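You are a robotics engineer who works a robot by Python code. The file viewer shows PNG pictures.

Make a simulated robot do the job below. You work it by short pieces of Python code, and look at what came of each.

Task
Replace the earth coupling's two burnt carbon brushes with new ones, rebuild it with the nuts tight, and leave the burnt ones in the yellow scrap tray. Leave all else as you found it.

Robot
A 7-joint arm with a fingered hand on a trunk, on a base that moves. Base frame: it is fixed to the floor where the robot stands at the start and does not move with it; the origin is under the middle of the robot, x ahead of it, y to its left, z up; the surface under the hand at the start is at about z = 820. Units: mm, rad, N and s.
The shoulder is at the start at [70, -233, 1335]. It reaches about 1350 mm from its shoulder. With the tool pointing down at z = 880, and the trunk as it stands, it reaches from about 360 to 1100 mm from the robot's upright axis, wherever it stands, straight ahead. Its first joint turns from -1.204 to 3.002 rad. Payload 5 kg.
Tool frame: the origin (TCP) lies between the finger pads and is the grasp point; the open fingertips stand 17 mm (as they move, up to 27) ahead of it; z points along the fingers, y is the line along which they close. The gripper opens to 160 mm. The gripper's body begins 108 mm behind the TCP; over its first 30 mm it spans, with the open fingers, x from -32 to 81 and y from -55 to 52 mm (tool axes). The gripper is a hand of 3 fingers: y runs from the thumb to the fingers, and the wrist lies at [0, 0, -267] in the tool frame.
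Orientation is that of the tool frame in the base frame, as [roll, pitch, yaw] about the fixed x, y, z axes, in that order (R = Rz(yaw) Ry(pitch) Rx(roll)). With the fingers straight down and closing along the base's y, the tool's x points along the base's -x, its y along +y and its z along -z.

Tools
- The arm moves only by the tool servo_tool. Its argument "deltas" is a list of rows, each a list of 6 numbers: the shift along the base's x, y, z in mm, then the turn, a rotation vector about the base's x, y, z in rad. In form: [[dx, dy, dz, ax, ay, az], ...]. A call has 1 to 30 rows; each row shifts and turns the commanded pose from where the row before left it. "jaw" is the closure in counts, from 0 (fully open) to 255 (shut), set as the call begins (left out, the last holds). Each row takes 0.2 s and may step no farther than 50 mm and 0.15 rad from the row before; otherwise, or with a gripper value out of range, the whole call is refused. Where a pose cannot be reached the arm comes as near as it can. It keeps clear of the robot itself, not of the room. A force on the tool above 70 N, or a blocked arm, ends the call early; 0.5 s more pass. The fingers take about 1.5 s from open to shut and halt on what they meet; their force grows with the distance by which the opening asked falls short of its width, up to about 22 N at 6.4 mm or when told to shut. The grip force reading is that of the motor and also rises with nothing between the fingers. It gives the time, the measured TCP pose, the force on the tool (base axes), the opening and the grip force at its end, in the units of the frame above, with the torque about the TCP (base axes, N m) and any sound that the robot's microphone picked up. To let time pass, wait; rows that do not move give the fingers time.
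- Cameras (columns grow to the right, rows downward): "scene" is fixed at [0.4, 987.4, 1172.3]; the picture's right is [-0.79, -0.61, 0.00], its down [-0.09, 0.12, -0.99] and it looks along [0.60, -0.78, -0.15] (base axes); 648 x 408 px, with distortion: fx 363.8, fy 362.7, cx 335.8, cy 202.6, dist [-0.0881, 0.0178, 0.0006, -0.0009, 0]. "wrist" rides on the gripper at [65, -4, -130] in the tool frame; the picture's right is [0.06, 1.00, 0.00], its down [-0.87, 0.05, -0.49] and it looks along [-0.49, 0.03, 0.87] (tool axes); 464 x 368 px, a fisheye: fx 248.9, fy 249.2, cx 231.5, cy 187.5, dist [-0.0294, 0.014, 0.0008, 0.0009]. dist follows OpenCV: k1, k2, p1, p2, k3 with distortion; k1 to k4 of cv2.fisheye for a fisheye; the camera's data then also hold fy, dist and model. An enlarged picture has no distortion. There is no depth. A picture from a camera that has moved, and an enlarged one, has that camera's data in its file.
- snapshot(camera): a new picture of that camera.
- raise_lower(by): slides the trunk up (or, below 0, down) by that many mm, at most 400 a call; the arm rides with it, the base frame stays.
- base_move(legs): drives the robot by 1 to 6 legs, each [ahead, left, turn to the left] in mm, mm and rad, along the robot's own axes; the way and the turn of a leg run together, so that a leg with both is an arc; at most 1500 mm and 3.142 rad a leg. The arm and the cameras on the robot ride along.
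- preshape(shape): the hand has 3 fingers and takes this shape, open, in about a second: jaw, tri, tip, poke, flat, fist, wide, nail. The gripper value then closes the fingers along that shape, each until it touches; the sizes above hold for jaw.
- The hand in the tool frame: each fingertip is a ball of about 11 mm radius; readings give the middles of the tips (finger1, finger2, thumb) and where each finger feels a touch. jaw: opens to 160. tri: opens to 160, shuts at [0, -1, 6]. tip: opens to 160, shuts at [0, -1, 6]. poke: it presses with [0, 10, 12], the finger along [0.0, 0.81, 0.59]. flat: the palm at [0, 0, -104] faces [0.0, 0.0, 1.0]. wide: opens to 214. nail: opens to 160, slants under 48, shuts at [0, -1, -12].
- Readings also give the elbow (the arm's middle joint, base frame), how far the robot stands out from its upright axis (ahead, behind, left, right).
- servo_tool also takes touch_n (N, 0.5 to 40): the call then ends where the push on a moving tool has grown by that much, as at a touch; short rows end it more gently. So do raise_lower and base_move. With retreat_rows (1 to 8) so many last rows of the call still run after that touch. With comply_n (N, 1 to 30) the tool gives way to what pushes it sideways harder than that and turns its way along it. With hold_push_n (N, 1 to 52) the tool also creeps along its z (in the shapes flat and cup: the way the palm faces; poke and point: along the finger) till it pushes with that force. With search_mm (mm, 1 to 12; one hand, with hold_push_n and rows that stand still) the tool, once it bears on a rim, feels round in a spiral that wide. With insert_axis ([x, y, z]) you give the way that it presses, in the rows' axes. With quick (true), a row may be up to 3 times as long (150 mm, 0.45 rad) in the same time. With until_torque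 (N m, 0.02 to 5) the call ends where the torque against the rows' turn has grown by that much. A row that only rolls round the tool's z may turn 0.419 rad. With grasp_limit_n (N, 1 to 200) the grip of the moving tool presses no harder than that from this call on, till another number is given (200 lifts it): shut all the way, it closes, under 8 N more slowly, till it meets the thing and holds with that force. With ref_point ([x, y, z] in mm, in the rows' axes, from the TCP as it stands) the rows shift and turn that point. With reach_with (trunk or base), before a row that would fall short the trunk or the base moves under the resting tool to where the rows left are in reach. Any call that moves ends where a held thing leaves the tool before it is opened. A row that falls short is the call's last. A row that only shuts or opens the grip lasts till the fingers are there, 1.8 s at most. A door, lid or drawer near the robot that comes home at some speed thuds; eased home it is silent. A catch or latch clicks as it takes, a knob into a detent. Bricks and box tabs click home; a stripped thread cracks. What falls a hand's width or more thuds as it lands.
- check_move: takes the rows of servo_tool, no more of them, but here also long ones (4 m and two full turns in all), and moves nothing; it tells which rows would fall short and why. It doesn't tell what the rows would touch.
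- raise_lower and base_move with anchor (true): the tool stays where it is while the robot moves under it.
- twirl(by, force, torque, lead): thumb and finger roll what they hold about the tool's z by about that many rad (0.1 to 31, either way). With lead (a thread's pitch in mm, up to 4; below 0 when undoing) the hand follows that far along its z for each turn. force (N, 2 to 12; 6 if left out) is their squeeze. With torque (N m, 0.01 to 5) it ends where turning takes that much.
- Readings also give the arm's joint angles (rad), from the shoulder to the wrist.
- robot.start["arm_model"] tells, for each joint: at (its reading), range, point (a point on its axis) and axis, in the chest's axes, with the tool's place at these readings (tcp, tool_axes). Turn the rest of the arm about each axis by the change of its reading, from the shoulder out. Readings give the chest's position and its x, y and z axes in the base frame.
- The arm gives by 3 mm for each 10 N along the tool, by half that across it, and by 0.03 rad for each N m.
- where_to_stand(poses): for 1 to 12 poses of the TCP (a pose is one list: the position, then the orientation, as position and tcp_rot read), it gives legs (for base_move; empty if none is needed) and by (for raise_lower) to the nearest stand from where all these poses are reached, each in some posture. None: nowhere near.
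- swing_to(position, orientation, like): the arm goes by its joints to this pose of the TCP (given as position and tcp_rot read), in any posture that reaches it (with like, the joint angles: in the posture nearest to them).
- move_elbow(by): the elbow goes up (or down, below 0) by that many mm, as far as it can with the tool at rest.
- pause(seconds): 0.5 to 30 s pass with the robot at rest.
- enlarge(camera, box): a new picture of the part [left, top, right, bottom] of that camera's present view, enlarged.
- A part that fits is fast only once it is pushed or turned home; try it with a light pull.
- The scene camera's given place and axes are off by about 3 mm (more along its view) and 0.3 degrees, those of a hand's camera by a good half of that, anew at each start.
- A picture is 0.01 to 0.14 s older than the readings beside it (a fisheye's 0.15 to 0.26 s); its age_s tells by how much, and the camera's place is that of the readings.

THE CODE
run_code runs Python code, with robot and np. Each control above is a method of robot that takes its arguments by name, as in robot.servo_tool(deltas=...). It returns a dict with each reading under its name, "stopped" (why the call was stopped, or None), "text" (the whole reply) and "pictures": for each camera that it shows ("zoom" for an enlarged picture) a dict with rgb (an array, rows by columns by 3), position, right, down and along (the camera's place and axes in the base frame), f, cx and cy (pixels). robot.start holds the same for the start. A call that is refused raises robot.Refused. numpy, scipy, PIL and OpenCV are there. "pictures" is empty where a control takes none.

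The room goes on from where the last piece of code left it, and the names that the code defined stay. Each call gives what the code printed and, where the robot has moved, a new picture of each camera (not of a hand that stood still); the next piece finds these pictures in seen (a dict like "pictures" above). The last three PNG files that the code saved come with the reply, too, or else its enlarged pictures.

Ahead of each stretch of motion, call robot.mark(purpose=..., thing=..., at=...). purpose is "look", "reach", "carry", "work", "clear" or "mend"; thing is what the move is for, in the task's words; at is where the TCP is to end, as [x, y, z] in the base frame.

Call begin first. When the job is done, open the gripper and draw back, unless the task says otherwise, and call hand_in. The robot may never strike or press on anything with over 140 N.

Request:
begin()

```text
The code runs in /workdir/runs/start0.
time_s: 0.0
position: [798.3, 63.9, 1123.2]
tcp_rot: [3.141, -0.002, 3.141]
contact_force: [0.2, -0.3, -0.8]
moment: [0.01, -0.01, 0.03]
width: 159.9
grip_force: 0.0
shape: jaw
fingertips: [[14.9, 89.9, 5.6], [-14.3, 89.5, 7.3], [0.0, -92.1, 5.2]]
joint angles: [1.941, 0.208, -1.819, 1.531, -1.419, 0.365, 1.307]
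elbow: [590.3, -316.1, 1528.1]
trunk travel left (down, up): [-725.0, 215.0]
robot x, y, heading: [-1.8, 0.6, 0.001]
stands out: [855.0, 280.0, 280.0, 401.0]
chest position: [6.2, -2.0, 1334.7]
chest axes: [[1.0, 0.0, -0.0052], [0.0, 1.0, 0.0019], [0.0052, -0.0019, 1.0]]
at 0 s; pictures: scene, wrist
```

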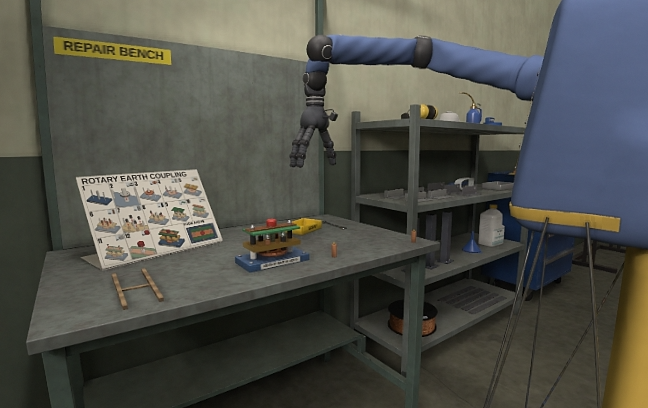

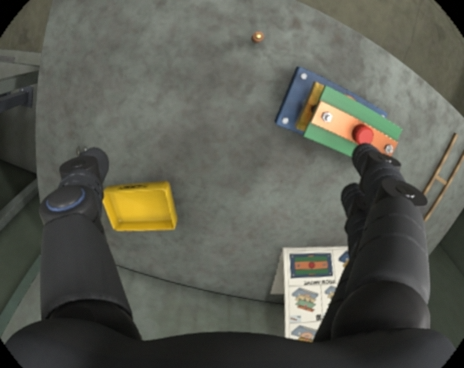

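```python
from PIL import Image
import cv2
print(robot.start.keys())
print(robot.start['text'])
print(robot.start['arm_model'])
def sv(p,name,scale=1):
    im=Image.fromarray(p['rgb'] if isinstance(p,dict) else p)
    if scale!=1: im=im.resize((int(im.width*scale),int(im.height*scale)),Image.LANCZOS)
    im.save(name)
r=robot.enlarge(camera='scene',box=[70,160,230,275]); 
print(r['text']); z=r['pictures']['zoom']; print({k:v for k,v in z.items() if k!='rgb'}, z['rgb'].shape)
sv(z,'a.png')
r=robot.enlarge(camera='scene',box=[225,205,345,280]); sv(r['pictures']['zoom'],'b.png')
r=robot.enlarge(camera='wrist',box=[265,55,415,175]); sv(r['pictures']['zoom'],'c.png')
```

```text
dict_keys(['stopped', 'text', 'time_s', 'position', 'tcp_rot', 'contact_force', 'moment', 'width', 'grip_force', 'shape', 'fingertips', 'joint angles', 'elbow', 'trunk travel left (down, up)', 'robot x, y, heading', 'stands out', 'chest position', 'chest axes', 'pictures', 'arm_model'])
time_s: 0.0
position: [798.3, 63.9, 1123.2]
tcp_rot: [3.141, -0.002, 3.141]
contact_force: [0.2, -0.3, -0.8]
moment: [0.01, -0.01, 0.03]
width: 159.9
grip_force: 0.0
shape: jaw
fingertips: [[14.9, 89.9, 5.6], [-14.3, 89.5, 7.3], [0.0, -92.1, 5.2]]
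joint angles: [1.941, 0.208, -1.819, 1.531, -1.419, 0.365, 1.307]
elbow: [590.3, -316.1, 1528.1]
trunk travel left (down, up): [-725.0, 215.0]
robot x, y, heading: [-1.8, 0.6, 0.001]
stands out: [855.0, 280.0, 280.0, 401.0]
chest position: [6.2, -2.0, 1334.7]
chest axes: [[1.0, 0.0, -0.0052], [0.0, 1.0, 0.0019], [0.0052, -0.0019, 1.0]]
{'at': [1.94098, 0.20752, -1.81828, 1.53118, -1.4186, 0.3639, 1.30673], 'range': [[-1.15192, 2.96706], [-0.40143, 2.56563], [-2.56563, 2.56563], [0.03491, 2.51327], [-1.46608, 1.46608], [-2.00713, 2.00713], [-3.00197, 3.00197]], 'point': [[63.0, -142.7, 1.2], [63.0, -230.6, 1.3], [216.4, -265.2, 61.9], [584.7, -310.2, 197.2], [750.7, 79.2, 150.7], [783.9, 70.1, 63.0], [784.4, 69.9, 8.0]], 'axis': [[0.0, -1.0, 0.0019], [0.3667, -0.0018, -0.9303], [0.9104, -0.2054, 0.3592], [-0.3086, 0.2414, 0.92], [0.8987, -0.2428, 0.3652], [0.2612, 0.9653, -0.001], [0.0093, -0.0035, -1.0]], 'slides': [False, False, False, False, False, False, False], 'tcp': [786.4, 69.1, -203.7], 'tool_axes': [[-1.0, 0.0001, -0.0093], [0.0001, 1.0, -0.0035], [0.0093, -0.0035, -1.0]]}
3.40 times; it has an f, cx and cy of its own
{'position': array([4.0000e-01, 9.8740e+02, 1.1723e+03]), 'right': array([-0.7919, -0.6107,  0.    ]), 'down': array([-0.0919,  0.1192, -0.9886]), 'along': array([ 0.6037, -0.7829, -0.1505]), 'f': 1235.3, 'cx': 977.7, 'cy': 152.3, 'age_s': 0.077} (411, 648, 3)
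at 0 s; pictures: a.png, b.png, c.png
```

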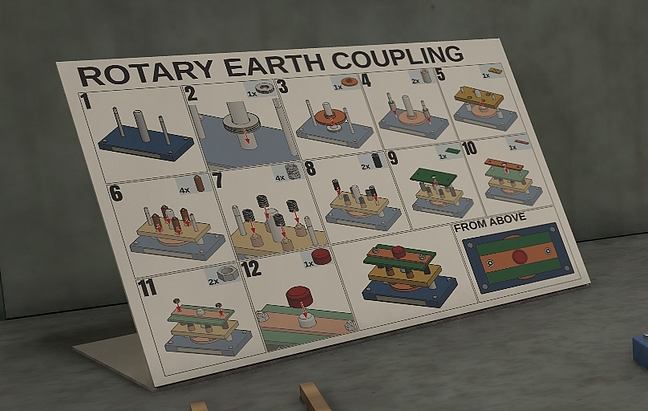

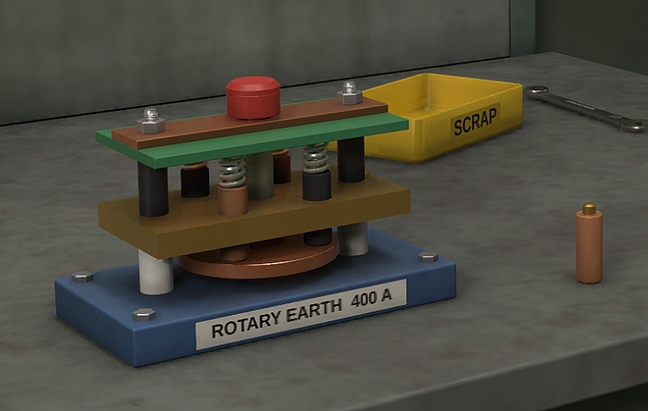

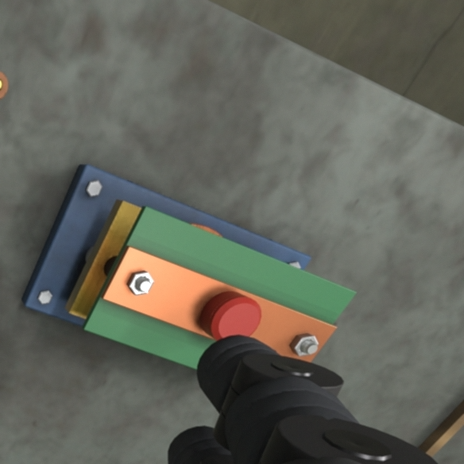

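```python
def zoom(cam,box,name=None,scale=1):
    r=robot.enlarge(camera=cam,box=[int(b) for b in box]); z=r['pictures']['zoom']
    if name: sv(z,name,scale)
    return z
zoom('scene',[75,175,150,225],'a.png',1.6)
zoom('scene',[135,168,215,222],'b.png',1.6)
zoom('scene',[88,215,168,268],'c.png',1.6)
```

```text
at 0 s; pictures: a.png, b.png, c.png
```

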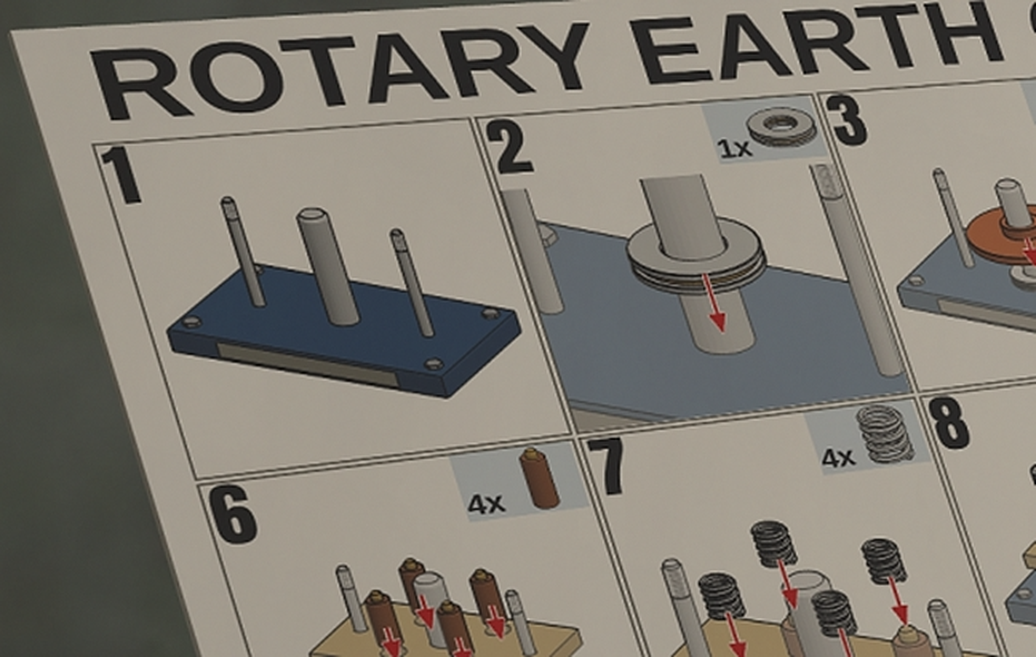

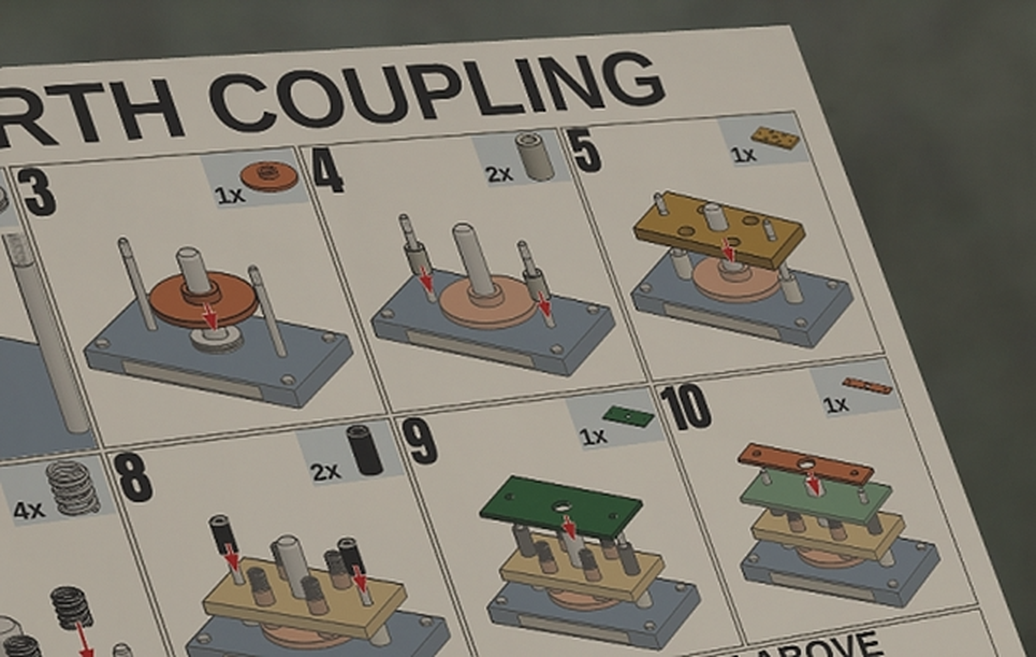

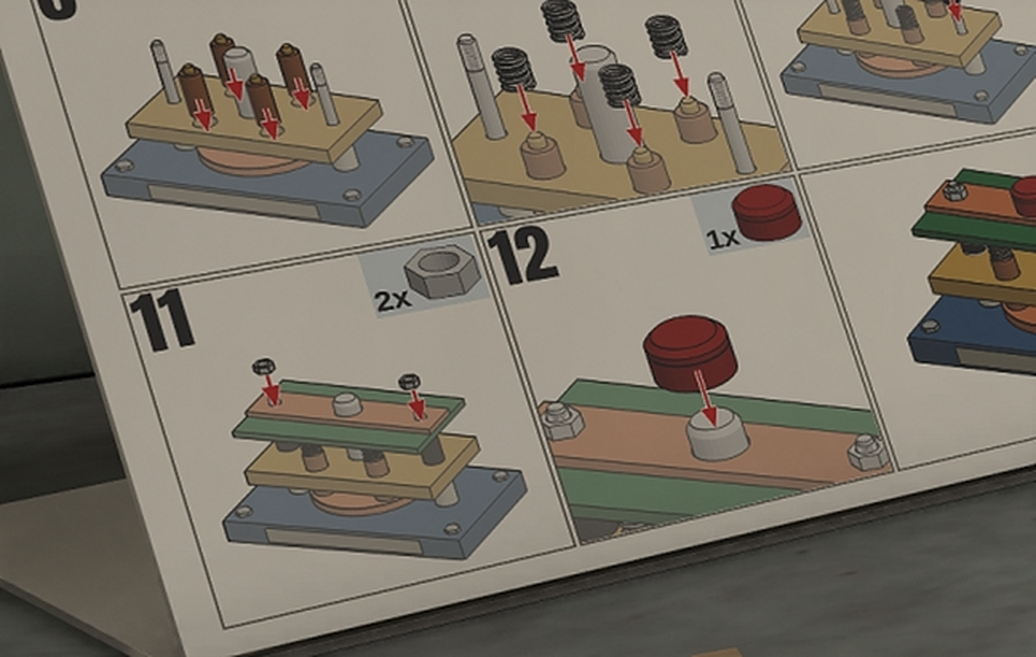

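```python
zoom('scene',[232,212,316,274],'a.png',1.8)
zoom('scene',[95,255,185,315],'b.png',1.4)
zoom('scene',[285,195,445,275],'c.png',1.6)
```

```text
at 0 s; pictures: a.png, b.png, c.png
```

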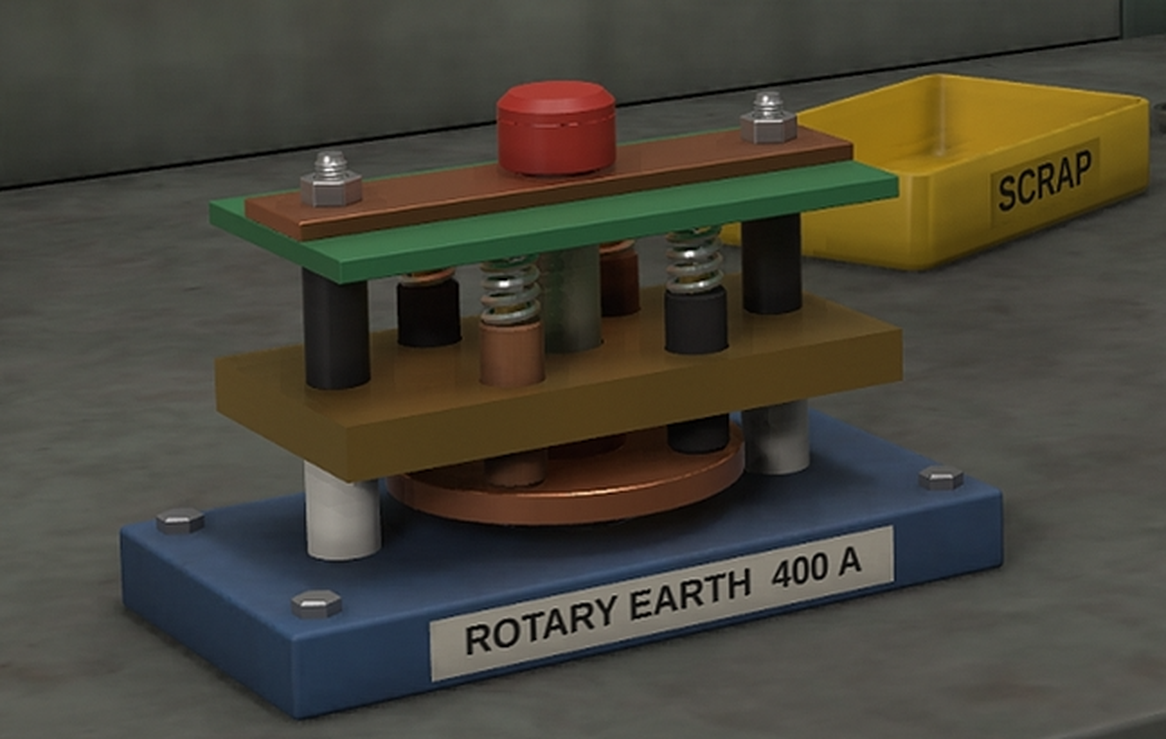

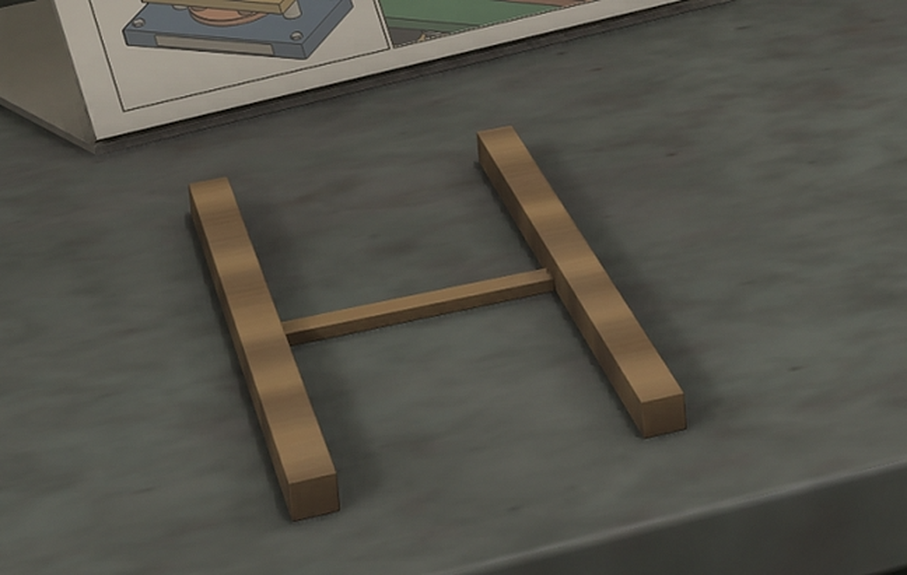

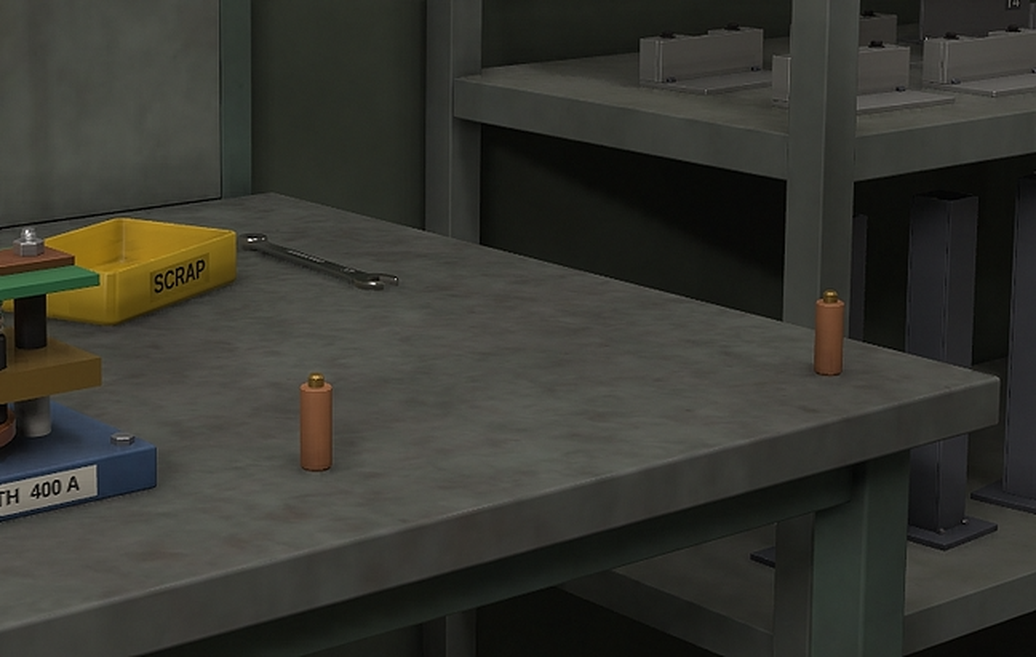

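```python
from scipy.spatial.transform import Rotation as Rot
from PIL import ImageDraw
for c in ['scene','wrist']:
    print({k:v for k,v in robot.start['pictures'][c].items() if k!='rgb'})
def ray(p,u,v):
    if 'dist' in p and p.get('dist') is not None and len(p['dist'])>0:
        K=np.array([[p['f'],0,p['cx']],[0,p.get('fy',p['f']),p['cy']],[0,0,1.]])
        pt=np.array([[[u,v]]],float)
        if 'fish' in str(p.get('model','')):
            x,y=cv2.fisheye.undistortPoints(pt,K,np.array(p['dist'][:4],float))[0,0]
        else:
            x,y=cv2.undistortPoints(pt,K,np.array(p['dist'],float))[0,0]
    else:
        x=(u-p['cx'])/p['f']; y=(v-p['cy'])/p.get('fy',p['f'])
    d=np.array(p['right'])*x+np.array(p['down'])*y+np.array(p['along'])
    return np.array(p['position'],float),d/np.linalg.norm(d)
def onz(p,u,v,z):
    o,d=ray(p,u,v); return o+d*(z-o[2])/d[2]
def proj(p,X):
    X=np.atleast_2d(X)-np.array(p['position'])
    c=np.stack([X@np.array(p['right']),X@np.array(p['down']),X@np.array(p['along'])],1)
    if 'dist' in p and p.get('dist') is not None and len(p['dist'])>0:
        K=np.array([[p['f'],0,p['cx']],[0,p.get('fy',p['f']),p['cy']],[0,0,1.]])
        if 'fish' in str(p.get('model','')):
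            uv=cv2.fisheye.projectPoints(c[None].astype(float),np.zeros(3),np.zeros(3),K,np.array(p['dist'][:4],float))[0][0]
        else:
            uv=cv2.projectPoints(c,np.zeros(3),np.zeros(3),K,np.array(p['dist'],float))[0][:,0]
        return uv
    return np.stack([p['cx']+p['f']*c[:,0]/c[:,2],p['cy']+p.get('fy',p['f'])*c[:,1]/c[:,2]],1)
def tri(rs):
    A=np.zeros((3,3));b=np.zeros(3)
    for o,d in rs:
        M=np.eye(3)-np.outer(d,d);A+=M;b+=M@o
    X=np.linalg.solve(A,b)
    return X,[round(float(np.linalg.norm(np.cross(X-o,d))),2) for o,d in rs]
np.set_printoptions(precision=2,suppress=True)
S0=zoom('scene',[232,212,316,274],'a.png',2)
W0=zoom('wrist',[270,55,410,175],'b.png',2)
W1=zoom('wrist',[40,0,300,260],'c.png',2)
print({k:v for k,v in S0.items() if k!='rgb'},S0['rgb'].shape,W0['rgb'].shape)
```

```text
{'position': array([4.0000e-01, 9.8740e+02, 1.1723e+03]), 'right': array([-0.7919, -0.6107,  0.    ]), 'down': array([-0.0919,  0.1192, -0.9886]), 'along': array([ 0.6037, -0.7829, -0.1505]), 'f': 363.8, 'cx': 335.8, 'cy': 202.6, 'fy': 362.7, 'dist': array([-0.0881,  0.0178,  0.0006, -0.0009,  0.    ]), 'model': 'radial', 'age_s': 0.077}
{'position': array([ 731.2,   60.7, 1251.9]), 'right': array([-6.130e-02,  9.982e-01,  4.000e-04]), 'down': array([0.8699, 0.0533, 0.4903]), 'along': array([ 0.4893,  0.0304, -0.8716]), 'f': 248.9, 'cx': 231.5, 'cy': 187.5, 'fy': 249.2, 'dist': array([-0.0294,  0.014 ,  0.0008,  0.0009]), 'model': 'fisheye', 'age_s': 0.216}
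{'position': array([   0.4,  987.4, 1172.3]), 'right': array([-0.79, -0.61,  0.  ]), 'down': array([-0.09,  0.12, -0.99]), 'along': array([ 0.6 , -0.78, -0.15]), 'f': 2375.4, 'cx': 730.7, 'cy': -61.6, 'age_s': 0.077} (411, 648, 3) (464, 464, 3)
at 0 s; pictures: a.png, b.png, c.png
```

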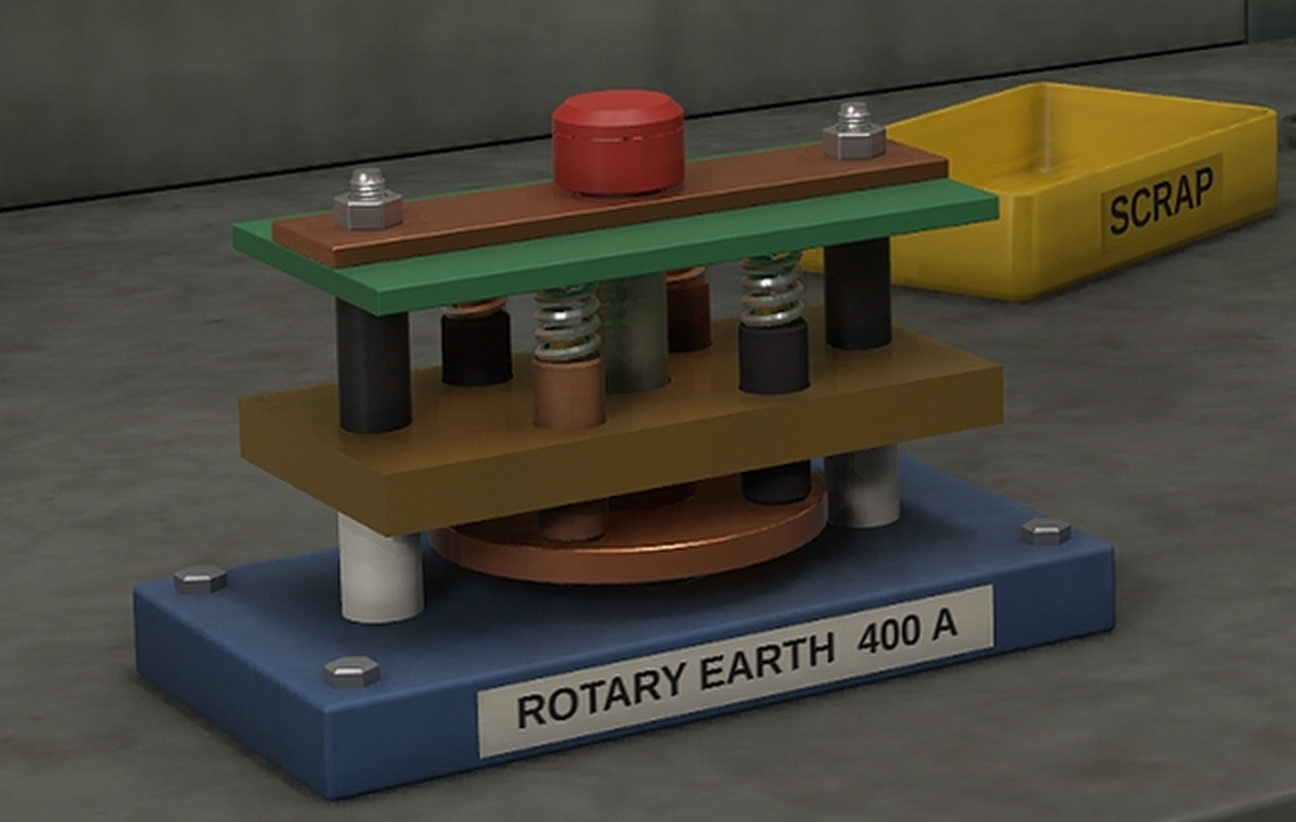

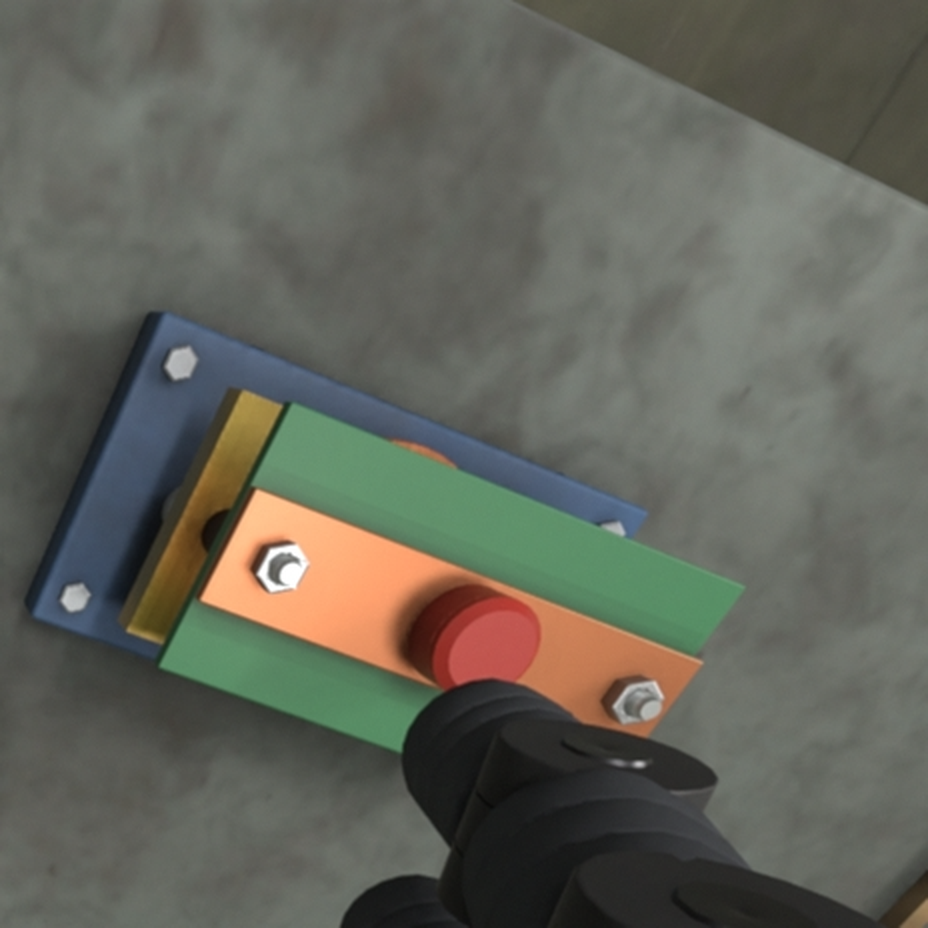

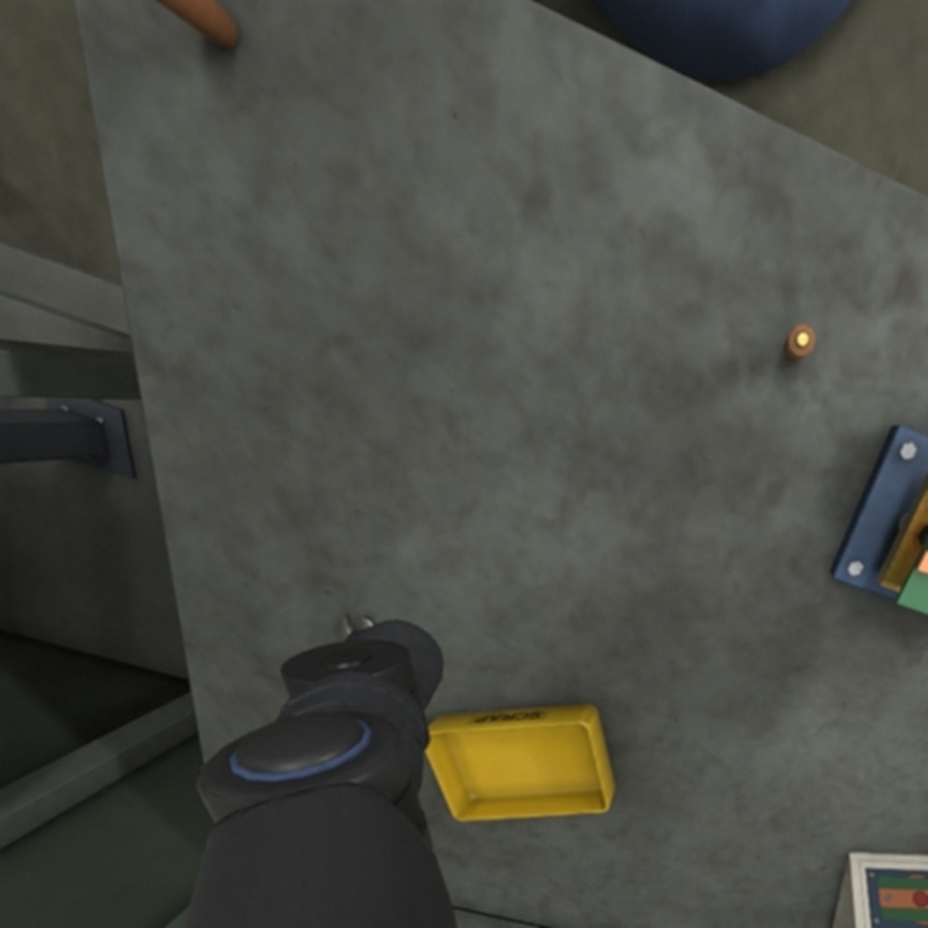

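```python
def R2(p,u,v,s=2): return ray(p,(u+.5)/s-.5,(v+.5)/s-.5)
pts={'studR':((853,104),(290,573)),'studL':((367,171),(648,708)),'cap':((618,98),(490,645)),
'boltFR':((1046,524),(180,362)),'greenFR':((998,197),(290,403)),'greenFL':((379,291),(745,587)),
'cuFR':((947,158),(254,488)),'cuFL':((334,248),(703,660)),'baseFR':((1113,546),(163,312)),'baseFL':((327,710),(648,511)),'amberFR':((1002,367),(243,391))}
P={}
for k,(a,b) in pts.items():
    X,e=tri([R2(S0,*a),R2(W0,*b)]);P[k]=X;print(k,X,e)
print(np.linalg.norm(P['studR']-P['studL']),np.linalg.norm(P['greenFR']-P['greenFL']),np.linalg.norm(P['cuFR']-P['cuFL']),np.linalg.norm(P['baseFR']-P['baseFL']))
for a,b in [('studR','studL'),('greenFR','greenFL'),('cuFR','cuFL'),('baseFR','baseFL')]:
    d=P[b]-P[a];print(np.degrees(np.arctan2(d[1],d[0])))
S1=zoom('scene',[290,205,360,265],'a.png',2)
S2=zoom('scene',[380,215,448,258],'b.png',2)
S3=zoom('scene',[95,255,185,315],'c.png',2)
```

```text
studR [792.73 194.07 947.39] [2.41, 2.41]
studL [825.78 313.1  946.21] [3.01, 3.01]
cap [808.12 253.33 955.47] [3.56, 3.56]
boltFR [745.27 180.06 849.7 ] [2.12, 2.12]
greenFR [750.88 189.   929.84] [2.14, 2.14]
greenFL [791.95 338.99 929.15] [2.47, 2.47]
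cuFR [772.75 182.92 935.13] [2.39, 2.39]
cuFL [813.46 332.97 934.12] [2.93, 2.93]
baseFR [730.95 172.37 845.17] [2.06, 2.06]
baseFL [783.3  363.49 843.89] [2.69, 2.69]
amberFR [750.49 189.4  889.15] [1.79, 1.79]
123.53764752906582 155.50672349478285 155.4831034472155 198.16254308036469
74.48218855110082
74.68941411655514
74.8218624568163
74.68021213959251
at 0 s; pictures: a.png, b.png, c.png
```

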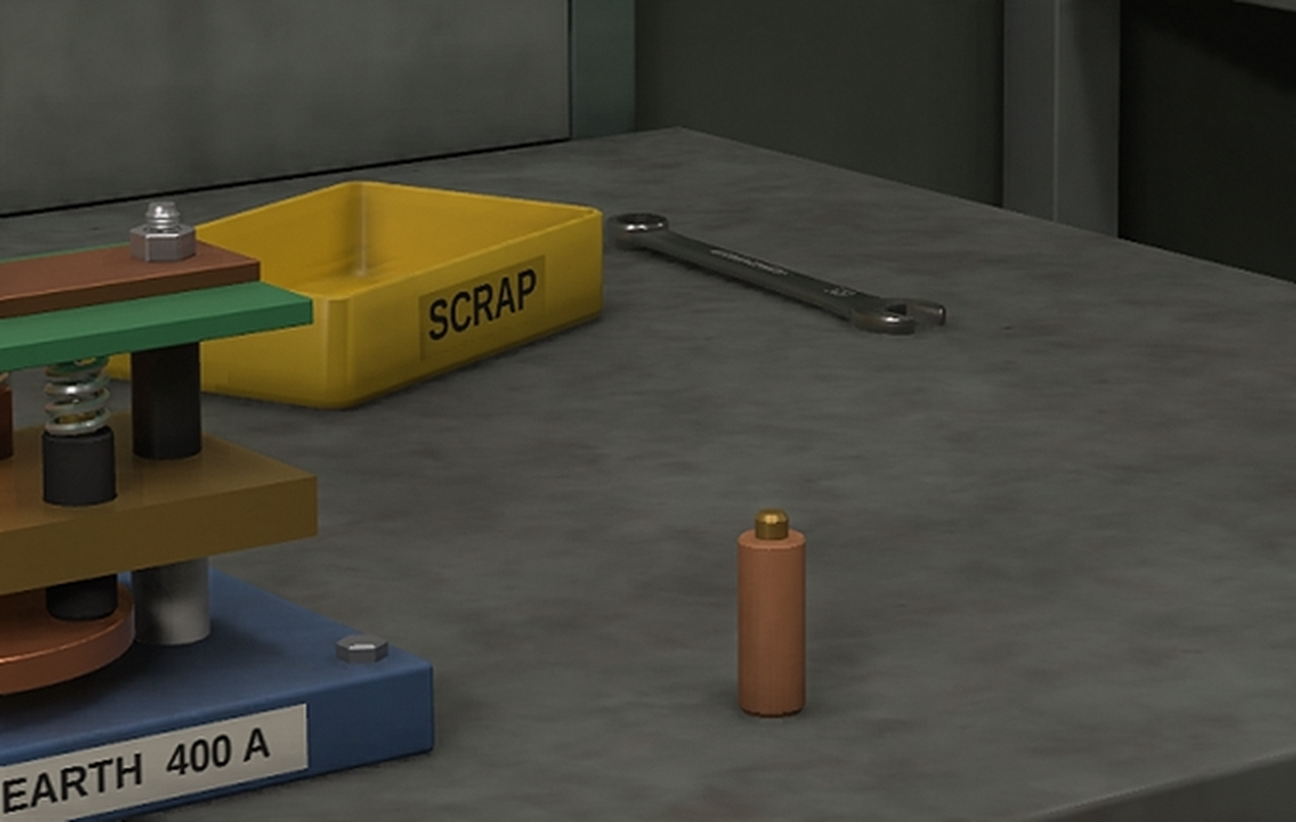

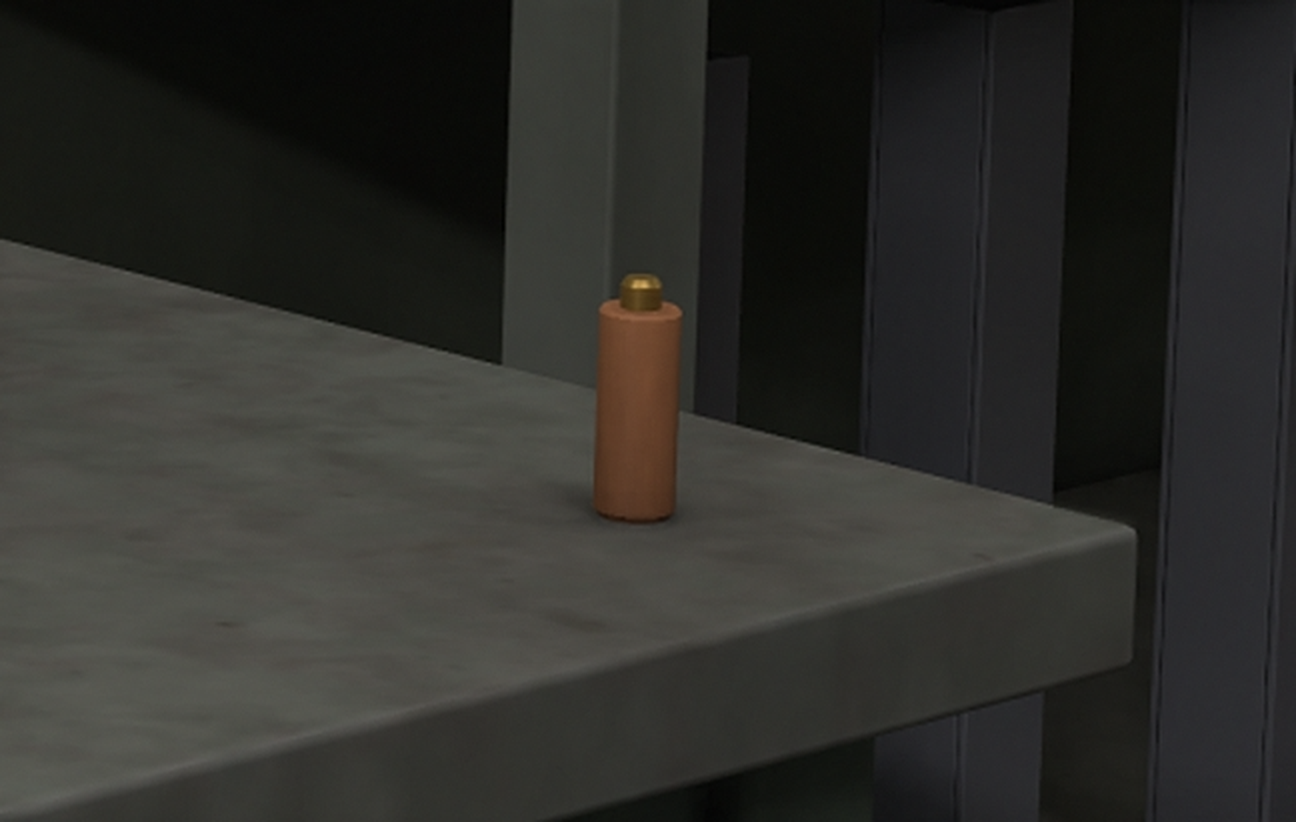

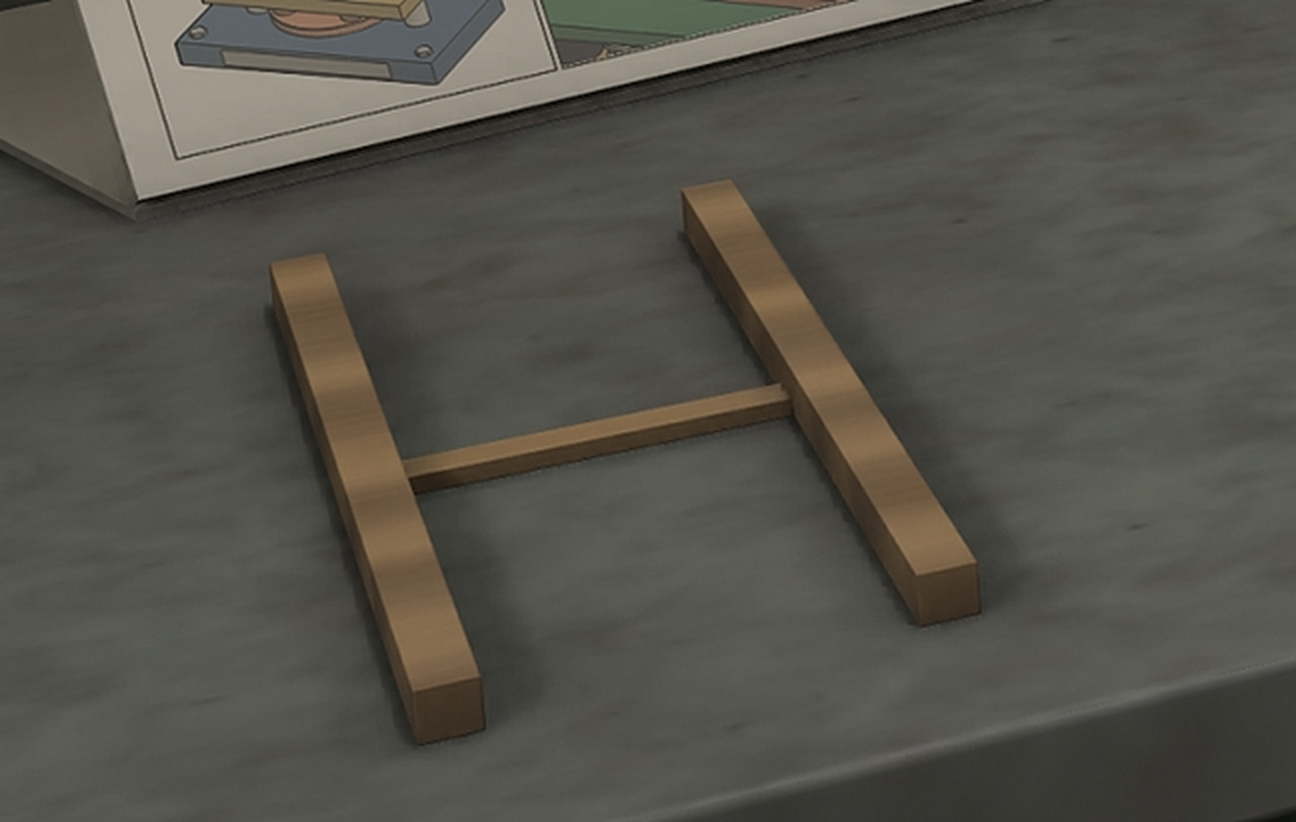

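```python
def Z2(p,u,v,z,s=2): return onz(p,(u+.5)/s-.5,(v+.5)/s-.5,z)
print('brush1 top',tri([R2(S1,771,512),R2(W1,802,339)]))
print('brush2 bottom',tri([R2(S2,635,513),R2(W1,226,37)]))
print('tray FL top',tri([R2(S1,338,298),R2(W1,596,706)]))
print('tray BR top',tri([R2(S1,360,183),R2(W1,457,821)]))
zt=823
print('b1 base',Z2(S1,772,708,zt),'b2 base',Z2(S2,635,513,zt))
print('base bottom', Z2(S0,330,799,zt),Z2(S0,1114,628,zt))
print('spanner ring',Z2(S1,638,220,zt+7),'open',Z2(S1,905,308,zt+6),'wrist tips',Z2(W1,348,618,zt+5),Z2(W1,368,620,zt+5))
for u,v in [(596,706),(612,810),(457,821),(428,718)]: print('tray',Z2(W1,u,v,zt+33))
for u,v in [(418,743),(485,728),(921,625),(981,611)]: print('rack foot',Z2(S3,u,v,zt))
for u,v in [(413,691),(480,677),(917,574),(976,561),(269,263),(326,254),(682,189),(733,180)]: print('rack top',Z2(S3,u,v,zt+14))
print('sheet',Z2(S3,135,205,zt),Z2(S3,1000,5,zt))
print('edge',Z2(W1,533,0,zt),Z2(W1,927,195,zt),Z2(W0,513,0,zt),Z2(W0,927,206,zt),'side',Z2(W1,77,0,zt),Z2(W1,200,750,zt))
```

```text
brush1 top (array([690.69,  98.92, 872.29]), [1.64, 1.64])
brush2 bottom (array([ 570.2 , -221.65,  824.39]), [1.56, 1.56])
tray FL top (array([949.17, -36.37, 863.51]), [5.42, 5.42])
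tray BR top (array([1077.13, -177.73,  860.86]), [0.55, 0.55])
b1 base [695.31  95.33 823.  ] b2 base [ 572.88 -230.32  823.  ]
base bottom [790.79 360.56 823.  ] [737.43 168.18 823.  ]
spanner ring [1064.2  -303.27  830.  ] open [ 911.61 -251.28  829.  ] wrist tips [ 894.1 -246.3  828. ] [ 894.83 -230.39  828.  ]
tray [948.52 -41.31 856.  ]
tray [1058.6   -33.47  856.  ]
tray [1080.88 -180.93  856.  ]
tray [ 968.78 -183.99  856.  ]
rack foot [812.95 697.74 823.  ]
rack foot [810.08 688.55 823.  ]
rack foot [792.56 624.36 823.  ]
rack foot [789.94 615.04 823.  ]
rack top [801.32 701.88 837.  ]
rack top [798.24 692.94 837.  ]
rack top [781.94 629.22 837.  ]
rack top [779.23 620.29 837.  ]
rack top [1040.5   635.43  837.  ]
rack top [1037.05  626.09  837.  ]
rack top [1020.42  562.76  837.  ]
rack top [1017.72  553.35  837.  ]
sheet [1148.11  624.    823.  ] [1143.81  431.75  823.  ]
edge [547.89 -55.74 823.  ] [609.83 168.02 823.  ] [637.94 268.07 823.  ] [682.43 427.75 823.  ] side [ 562.55 -293.82  823.  ] [1037.13 -427.81  823.  ]
at 0 s; pictures: none, as the robot has not moved
```

```python
def Rdown(yaw):
    # yaw: turn about base z from the start orientation, degrees
    return Rot.from_euler('z',np.radians(yaw))*Rot.from_euler('xyz',[np.pi,0,np.pi])
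def pose6(p,yaw): return [float(x) for x in p]+[float(x) for x in Rdown(yaw).as_euler('xyz')]
st=robot.start
for p,yaw in [((860,645,850),74.7),((910,628,850),74.7),((1010,-110,880),74.7),((980,-270,825),0),((570,-222,860),74.7)]:
    d=np.array(p)-np.array(st['position'])
    r=robot.check_move(deltas=[[*map(float,d),0,0,float(np.radians(yaw))]])
    print(p,r['text'])
r=robot.where_to_stand(poses=[pose6((860,645,850),74.7),pose6((860,645,1000),74.7),pose6((1010,-110,880),74.7),pose6((980,-270,825),0),pose6((570,-222,860),74.7),pose6((808,253,950),74.7)])
print(r['text'])
```

```text
(860, 645, 850) would fall short: row 1 (row 1: joint 2, 5 at its end (1 is at the shoulder); short by 311.0 mm and 0.611 rad; no clear posture reaches the last pose from here; it does with the base 212.0 mm ahead and 212.0 to the left; with reach_with the robot looks for a place from which the rows are in reach)
fingertips at the last pose, as now bent (base frame): [[768.0, 656.0, 843.0], [776.0, 685.0, 843.0], [947.0, 623.0, 845.0]]
(910, 628, 850) would fall short: row 1 (row 1: joint 2, 5 at its end (1 is at the shoulder); short by 318.0 mm and 0.646 rad; no clear posture reaches the last pose from here; it does with the base 212.0 mm ahead and 212.0 to the left; with reach_with the robot looks for a place from which the rows are in reach)
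fingertips at the last pose, as now bent (base frame): [[818.0, 639.0, 843.0], [826.0, 668.0, 843.0], [997.0, 606.0, 845.0]]
(1010, -110, 880) every row is in reach
fingertips at the last pose, as now bent (base frame): [[918.0, -99.0, 873.0], [926.0, -70.0, 873.0], [1097.0, -132.0, 875.0]]
(980, -270, 825) every row is in reach
fingertips at the last pose, as now bent (base frame): [[964.0, -178.0, 818.0], [994.0, -178.0, 818.0], [979.0, -360.0, 820.0]]
(570, -222, 860) every row is in reach
fingertips at the last pose, as now bent (base frame): [[478.0, -211.0, 853.0], [486.0, -182.0, 853.0], [657.0, -244.0, 855.0]]
legs: [[225.0, 300.0, 0.0]]
by: 0.0
at 0 s; pictures: scene, wrist
```

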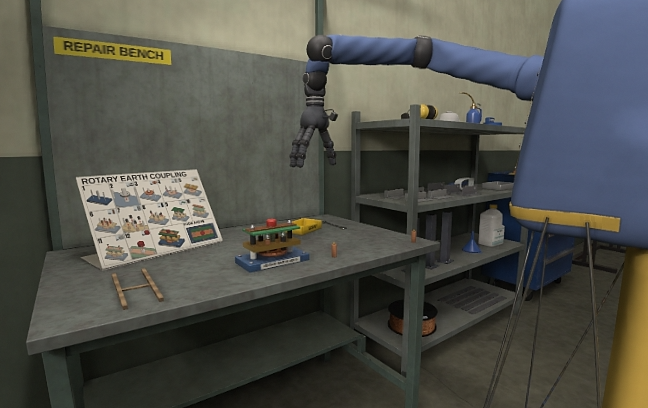

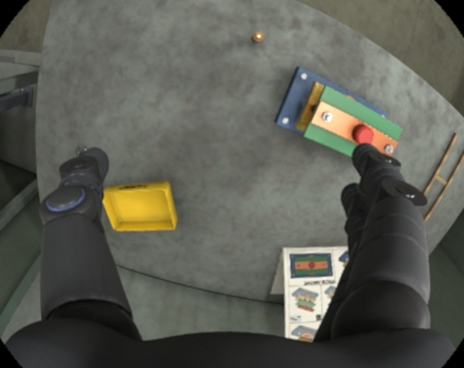

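```python
from scipy.optimize import least_squares, minimize
AM=robot.start['arm_model']
q0=np.array(AM['at']);rng=np.array(AM['range']);PT=np.array(AM['point']);AX=np.array(AM['axis']);AX/=np.linalg.norm(AX,axis=1)[:,None]
T0=np.array(AM['tcp']);R0=Rot.from_matrix(np.array(AM['tool_axes']).T).as_matrix()
def rod(a,t):
    K=np.array([[0,-a[2],a[1]],[a[2],0,-a[0]],[-a[1],a[0],0]]);return np.eye(3)+np.sin(t)*K+(1-np.cos(t))*K@K
def fk(q):
    R=np.eye(3);t=np.zeros(3);el=None
    for i in range(7):
        if i==3: el=R@PT[3]+t
        Ri=rod(AX[i],q[i]-q0[i]);t=t+R@(PT[i]-Ri@PT[i]);R=R@Ri
    return R@T0+t,R@R0,el
def margin(p,yaw,base,cz=1334.7,qi=None):
    Rb=rod(np.array([0,0,1.]),base[2])
    pc=Rb.T@(np.array(p)-np.array([base[0],base[1],cz]))-np.array([8,-2.6,0]);Rc=Rb.T@Rdown(yaw).as_matrix()
    def eq(x):
        t,R,_=fk(x[:7]);E=R@Rc.T
        return np.r_[(t-pc)/300,E[2,1]-E[1,2],E[0,2]-E[2,0],E[1,0]-E[0,1]]
    qi=q0.copy();qi[6]-=np.radians(yaw)-base[2]
    x0=np.r_[qi,0]
    s=minimize(lambda x:-x[7],x0,method='SLSQP',constraints=[{'type':'eq','fun':eq},{'type':'ineq','fun':lambda x:np.r_[x[:7]-rng[:,0]-x[7],rng[:,1]-x[:7]-x[7]]}],options={'maxiter':60})
    return (s.x[7] if np.abs(eq(s.x)).max()<1e-3 else -9),s.x[:7]
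tg=[((808,253,950),74.7),((808,253,890),74.7),((880,640,850),74.7),((880,640,1000),74.7),((1010,-110,880),74.7),((980,-270,825),74.7),((570,-222,860),74.7),((690,99,860),74.7)]
import time;t0=time.time()
for base in [(225,300,0),(200,350,0),(150,350,0),(150,250,.3),(150,150,.5),(100,250,.5),(200,250,.3)]:
  for cz in [1334.7,1450]:
    print(base,cz,np.array([margin(p,y,base,cz)[0] for p,y in tg]))
print(time.time()-t0)
```

```text
(225, 300, 0) 1334.7 [0.34 0.38 0.17 0.18 0.35 0.37 0.09 0.09]
(225, 300, 0) 1450 [0.42 0.42 0.16 0.17 0.43 0.47 0.23 0.24]
(200, 350, 0) 1334.7 [0.36 0.4  0.24 0.25 0.35 0.37 0.21 0.14]
(200, 350, 0) 1450 [0.41 0.42 0.23 0.24 0.43 0.47 0.33 0.28]
(150, 350, 0) 1334.7 [0.41 0.41 0.23 0.24 0.35 0.37 0.28 0.24]
(150, 350, 0) 1450 [0.42 0.43 0.22 0.23 0.42 0.46 0.4  0.37]
(150, 250, 0.3) 1334.7 [ 0.37  0.38  0.38  0.39  0.3   0.32 -9.    0.11]
(150, 250, 0.3) 1450 [0.4  0.42 0.37 0.38 0.42 0.48 0.22 0.26]
(150, 150, 0.5) 1334.7 [ 0.36  0.37  0.41  0.39  0.25  0.25 -1.48  0.07]
(150, 150, 0.5) 1450 [ 0.39  0.41  0.42  0.4   0.41  0.49 -1.75  0.22]
(100, 250, 0.5) 1334.7 [ 0.3   0.33  0.41  0.38  0.24  0.26 -1.8  -1.67]
(100, 250, 0.5) 1450 [ 0.37  0.4   0.44  0.4   0.41  0.5  -9.    0.27]
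(200, 250, 0.3) 1334.7 [ 0.27  0.31  0.38  0.39  0.29  0.3  -9.    0.01]
(200, 250, 0.3) 1450 [ 0.36  0.41  0.37  0.39  0.41  0.48 -9.   -0.09]
3.3933653831481934
at 0 s; pictures: none, as the robot has not moved
```

```python
SH0=zoom('scene',[275,110,355,172],'a.png',2)
WA=zoom('wrist',[215,15,330,130],None)
WR0=zoom('wrist',[384,110,464,240],None)
ST0=robot.start
def brief(r):
    print({k:(np.round(r[k],3).tolist() if not isinstance(r[k],(str,type(None))) else r[k]) for k in ['stopped','time_s','position','tcp_rot','contact_force','moment','width','grip_force','fingertips','joint angles'] if k in r})
robot.mark(purpose='reach',thing='earth coupling',at=[948,424,1123])
r=robot.base_move(legs=[[150,360,0]])
print(r['text']); last=r
```

```text
time_s: 2.9
position: [949.1, 424.8, 1122.3]
tcp_rot: [3.141, -0.004, 3.139]
contact_force: [0.7, 0.3, -0.9]
moment: [0.0, -0.02, 0.04]
width: 160.0
grip_force: 0.1
shape: jaw
fingertips: [[14.8, 90.1, 5.7], [-15.3, 90.2, 6.6], [0.0, -92.1, 5.2]]
joint angles: [1.941, 0.208, -1.817, 1.531, -1.419, 0.365, 1.306]
elbow: [740.9, 45.5, 1526.8]
trunk travel left (down, up): [-725.0, 215.0]
robot x, y, heading: [151.0, 361.6, -0.003]
stands out: [855.0, 280.0, 280.0, 400.0]
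chest position: [157.9, 357.9, 1334.6]
chest axes: [[1.0, -0.0024, -0.0054], [0.0024, 1.0, 0.0016], [0.0054, -0.0016, 1.0]]
at 3 s; pictures: scene, wrist, a.png
```

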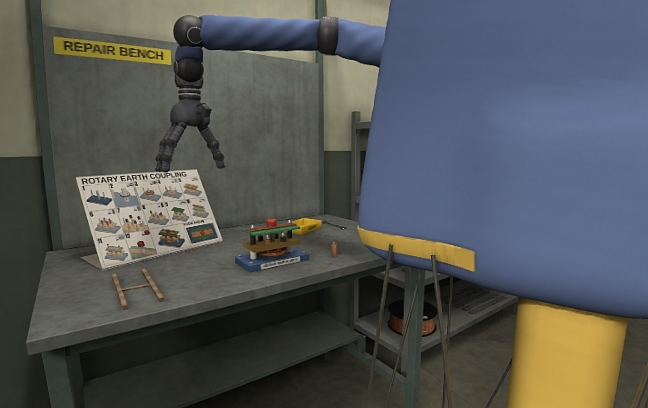

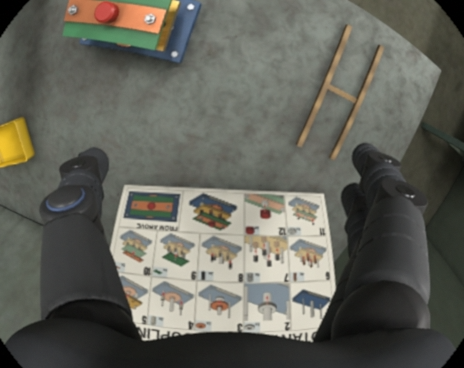

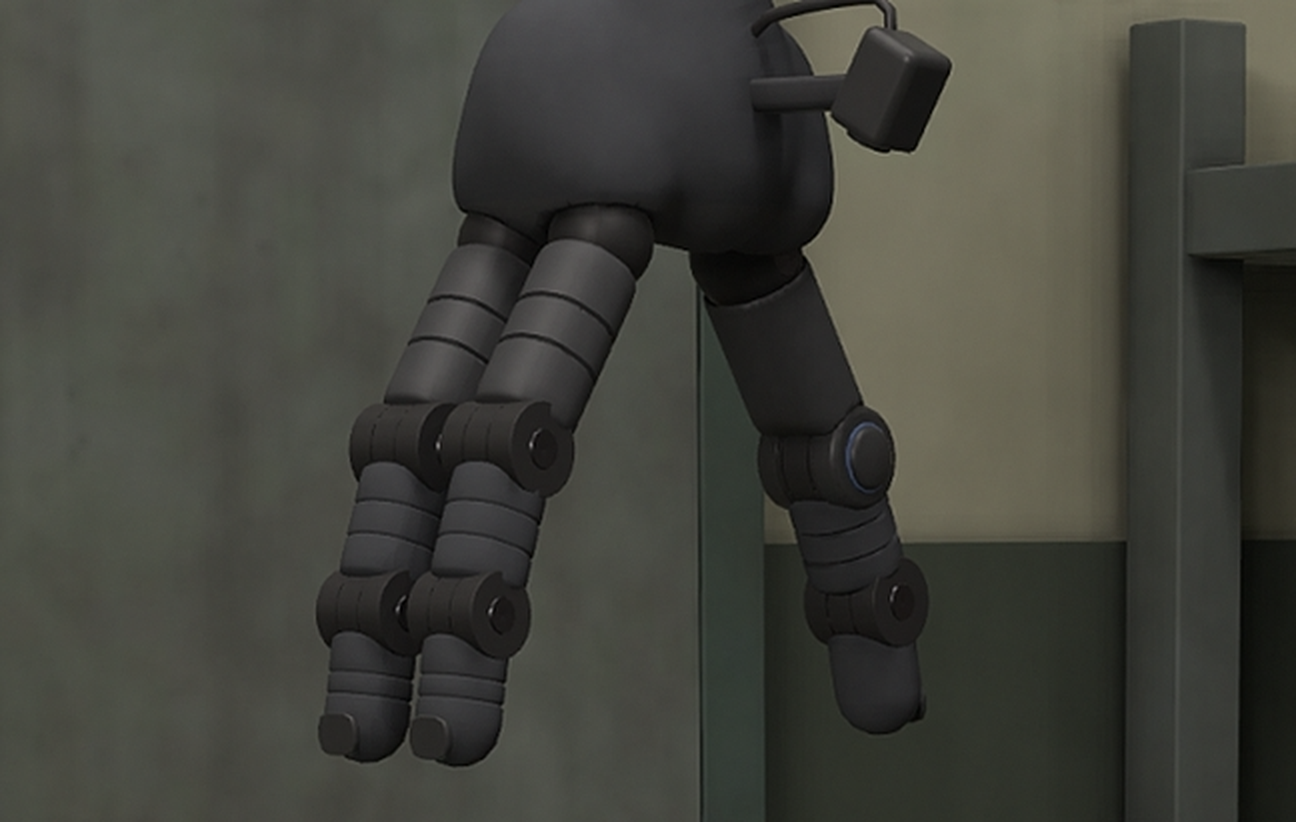

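```python
ST1=r
W2=zoom('wrist',[55,0,210,80],'a.png',2)
W3=zoom('wrist',[275,15,425,170],'b.png',2)
W4=zoom('wrist',[105,180,340,335],None)
sv(np.rot90(W4['rgb'],2).copy(),'c.png',2.5)
SH1=zoom('scene',[145,120,240,180],None)
```

```text
at 3 s; pictures: a.png, b.png, c.png
```

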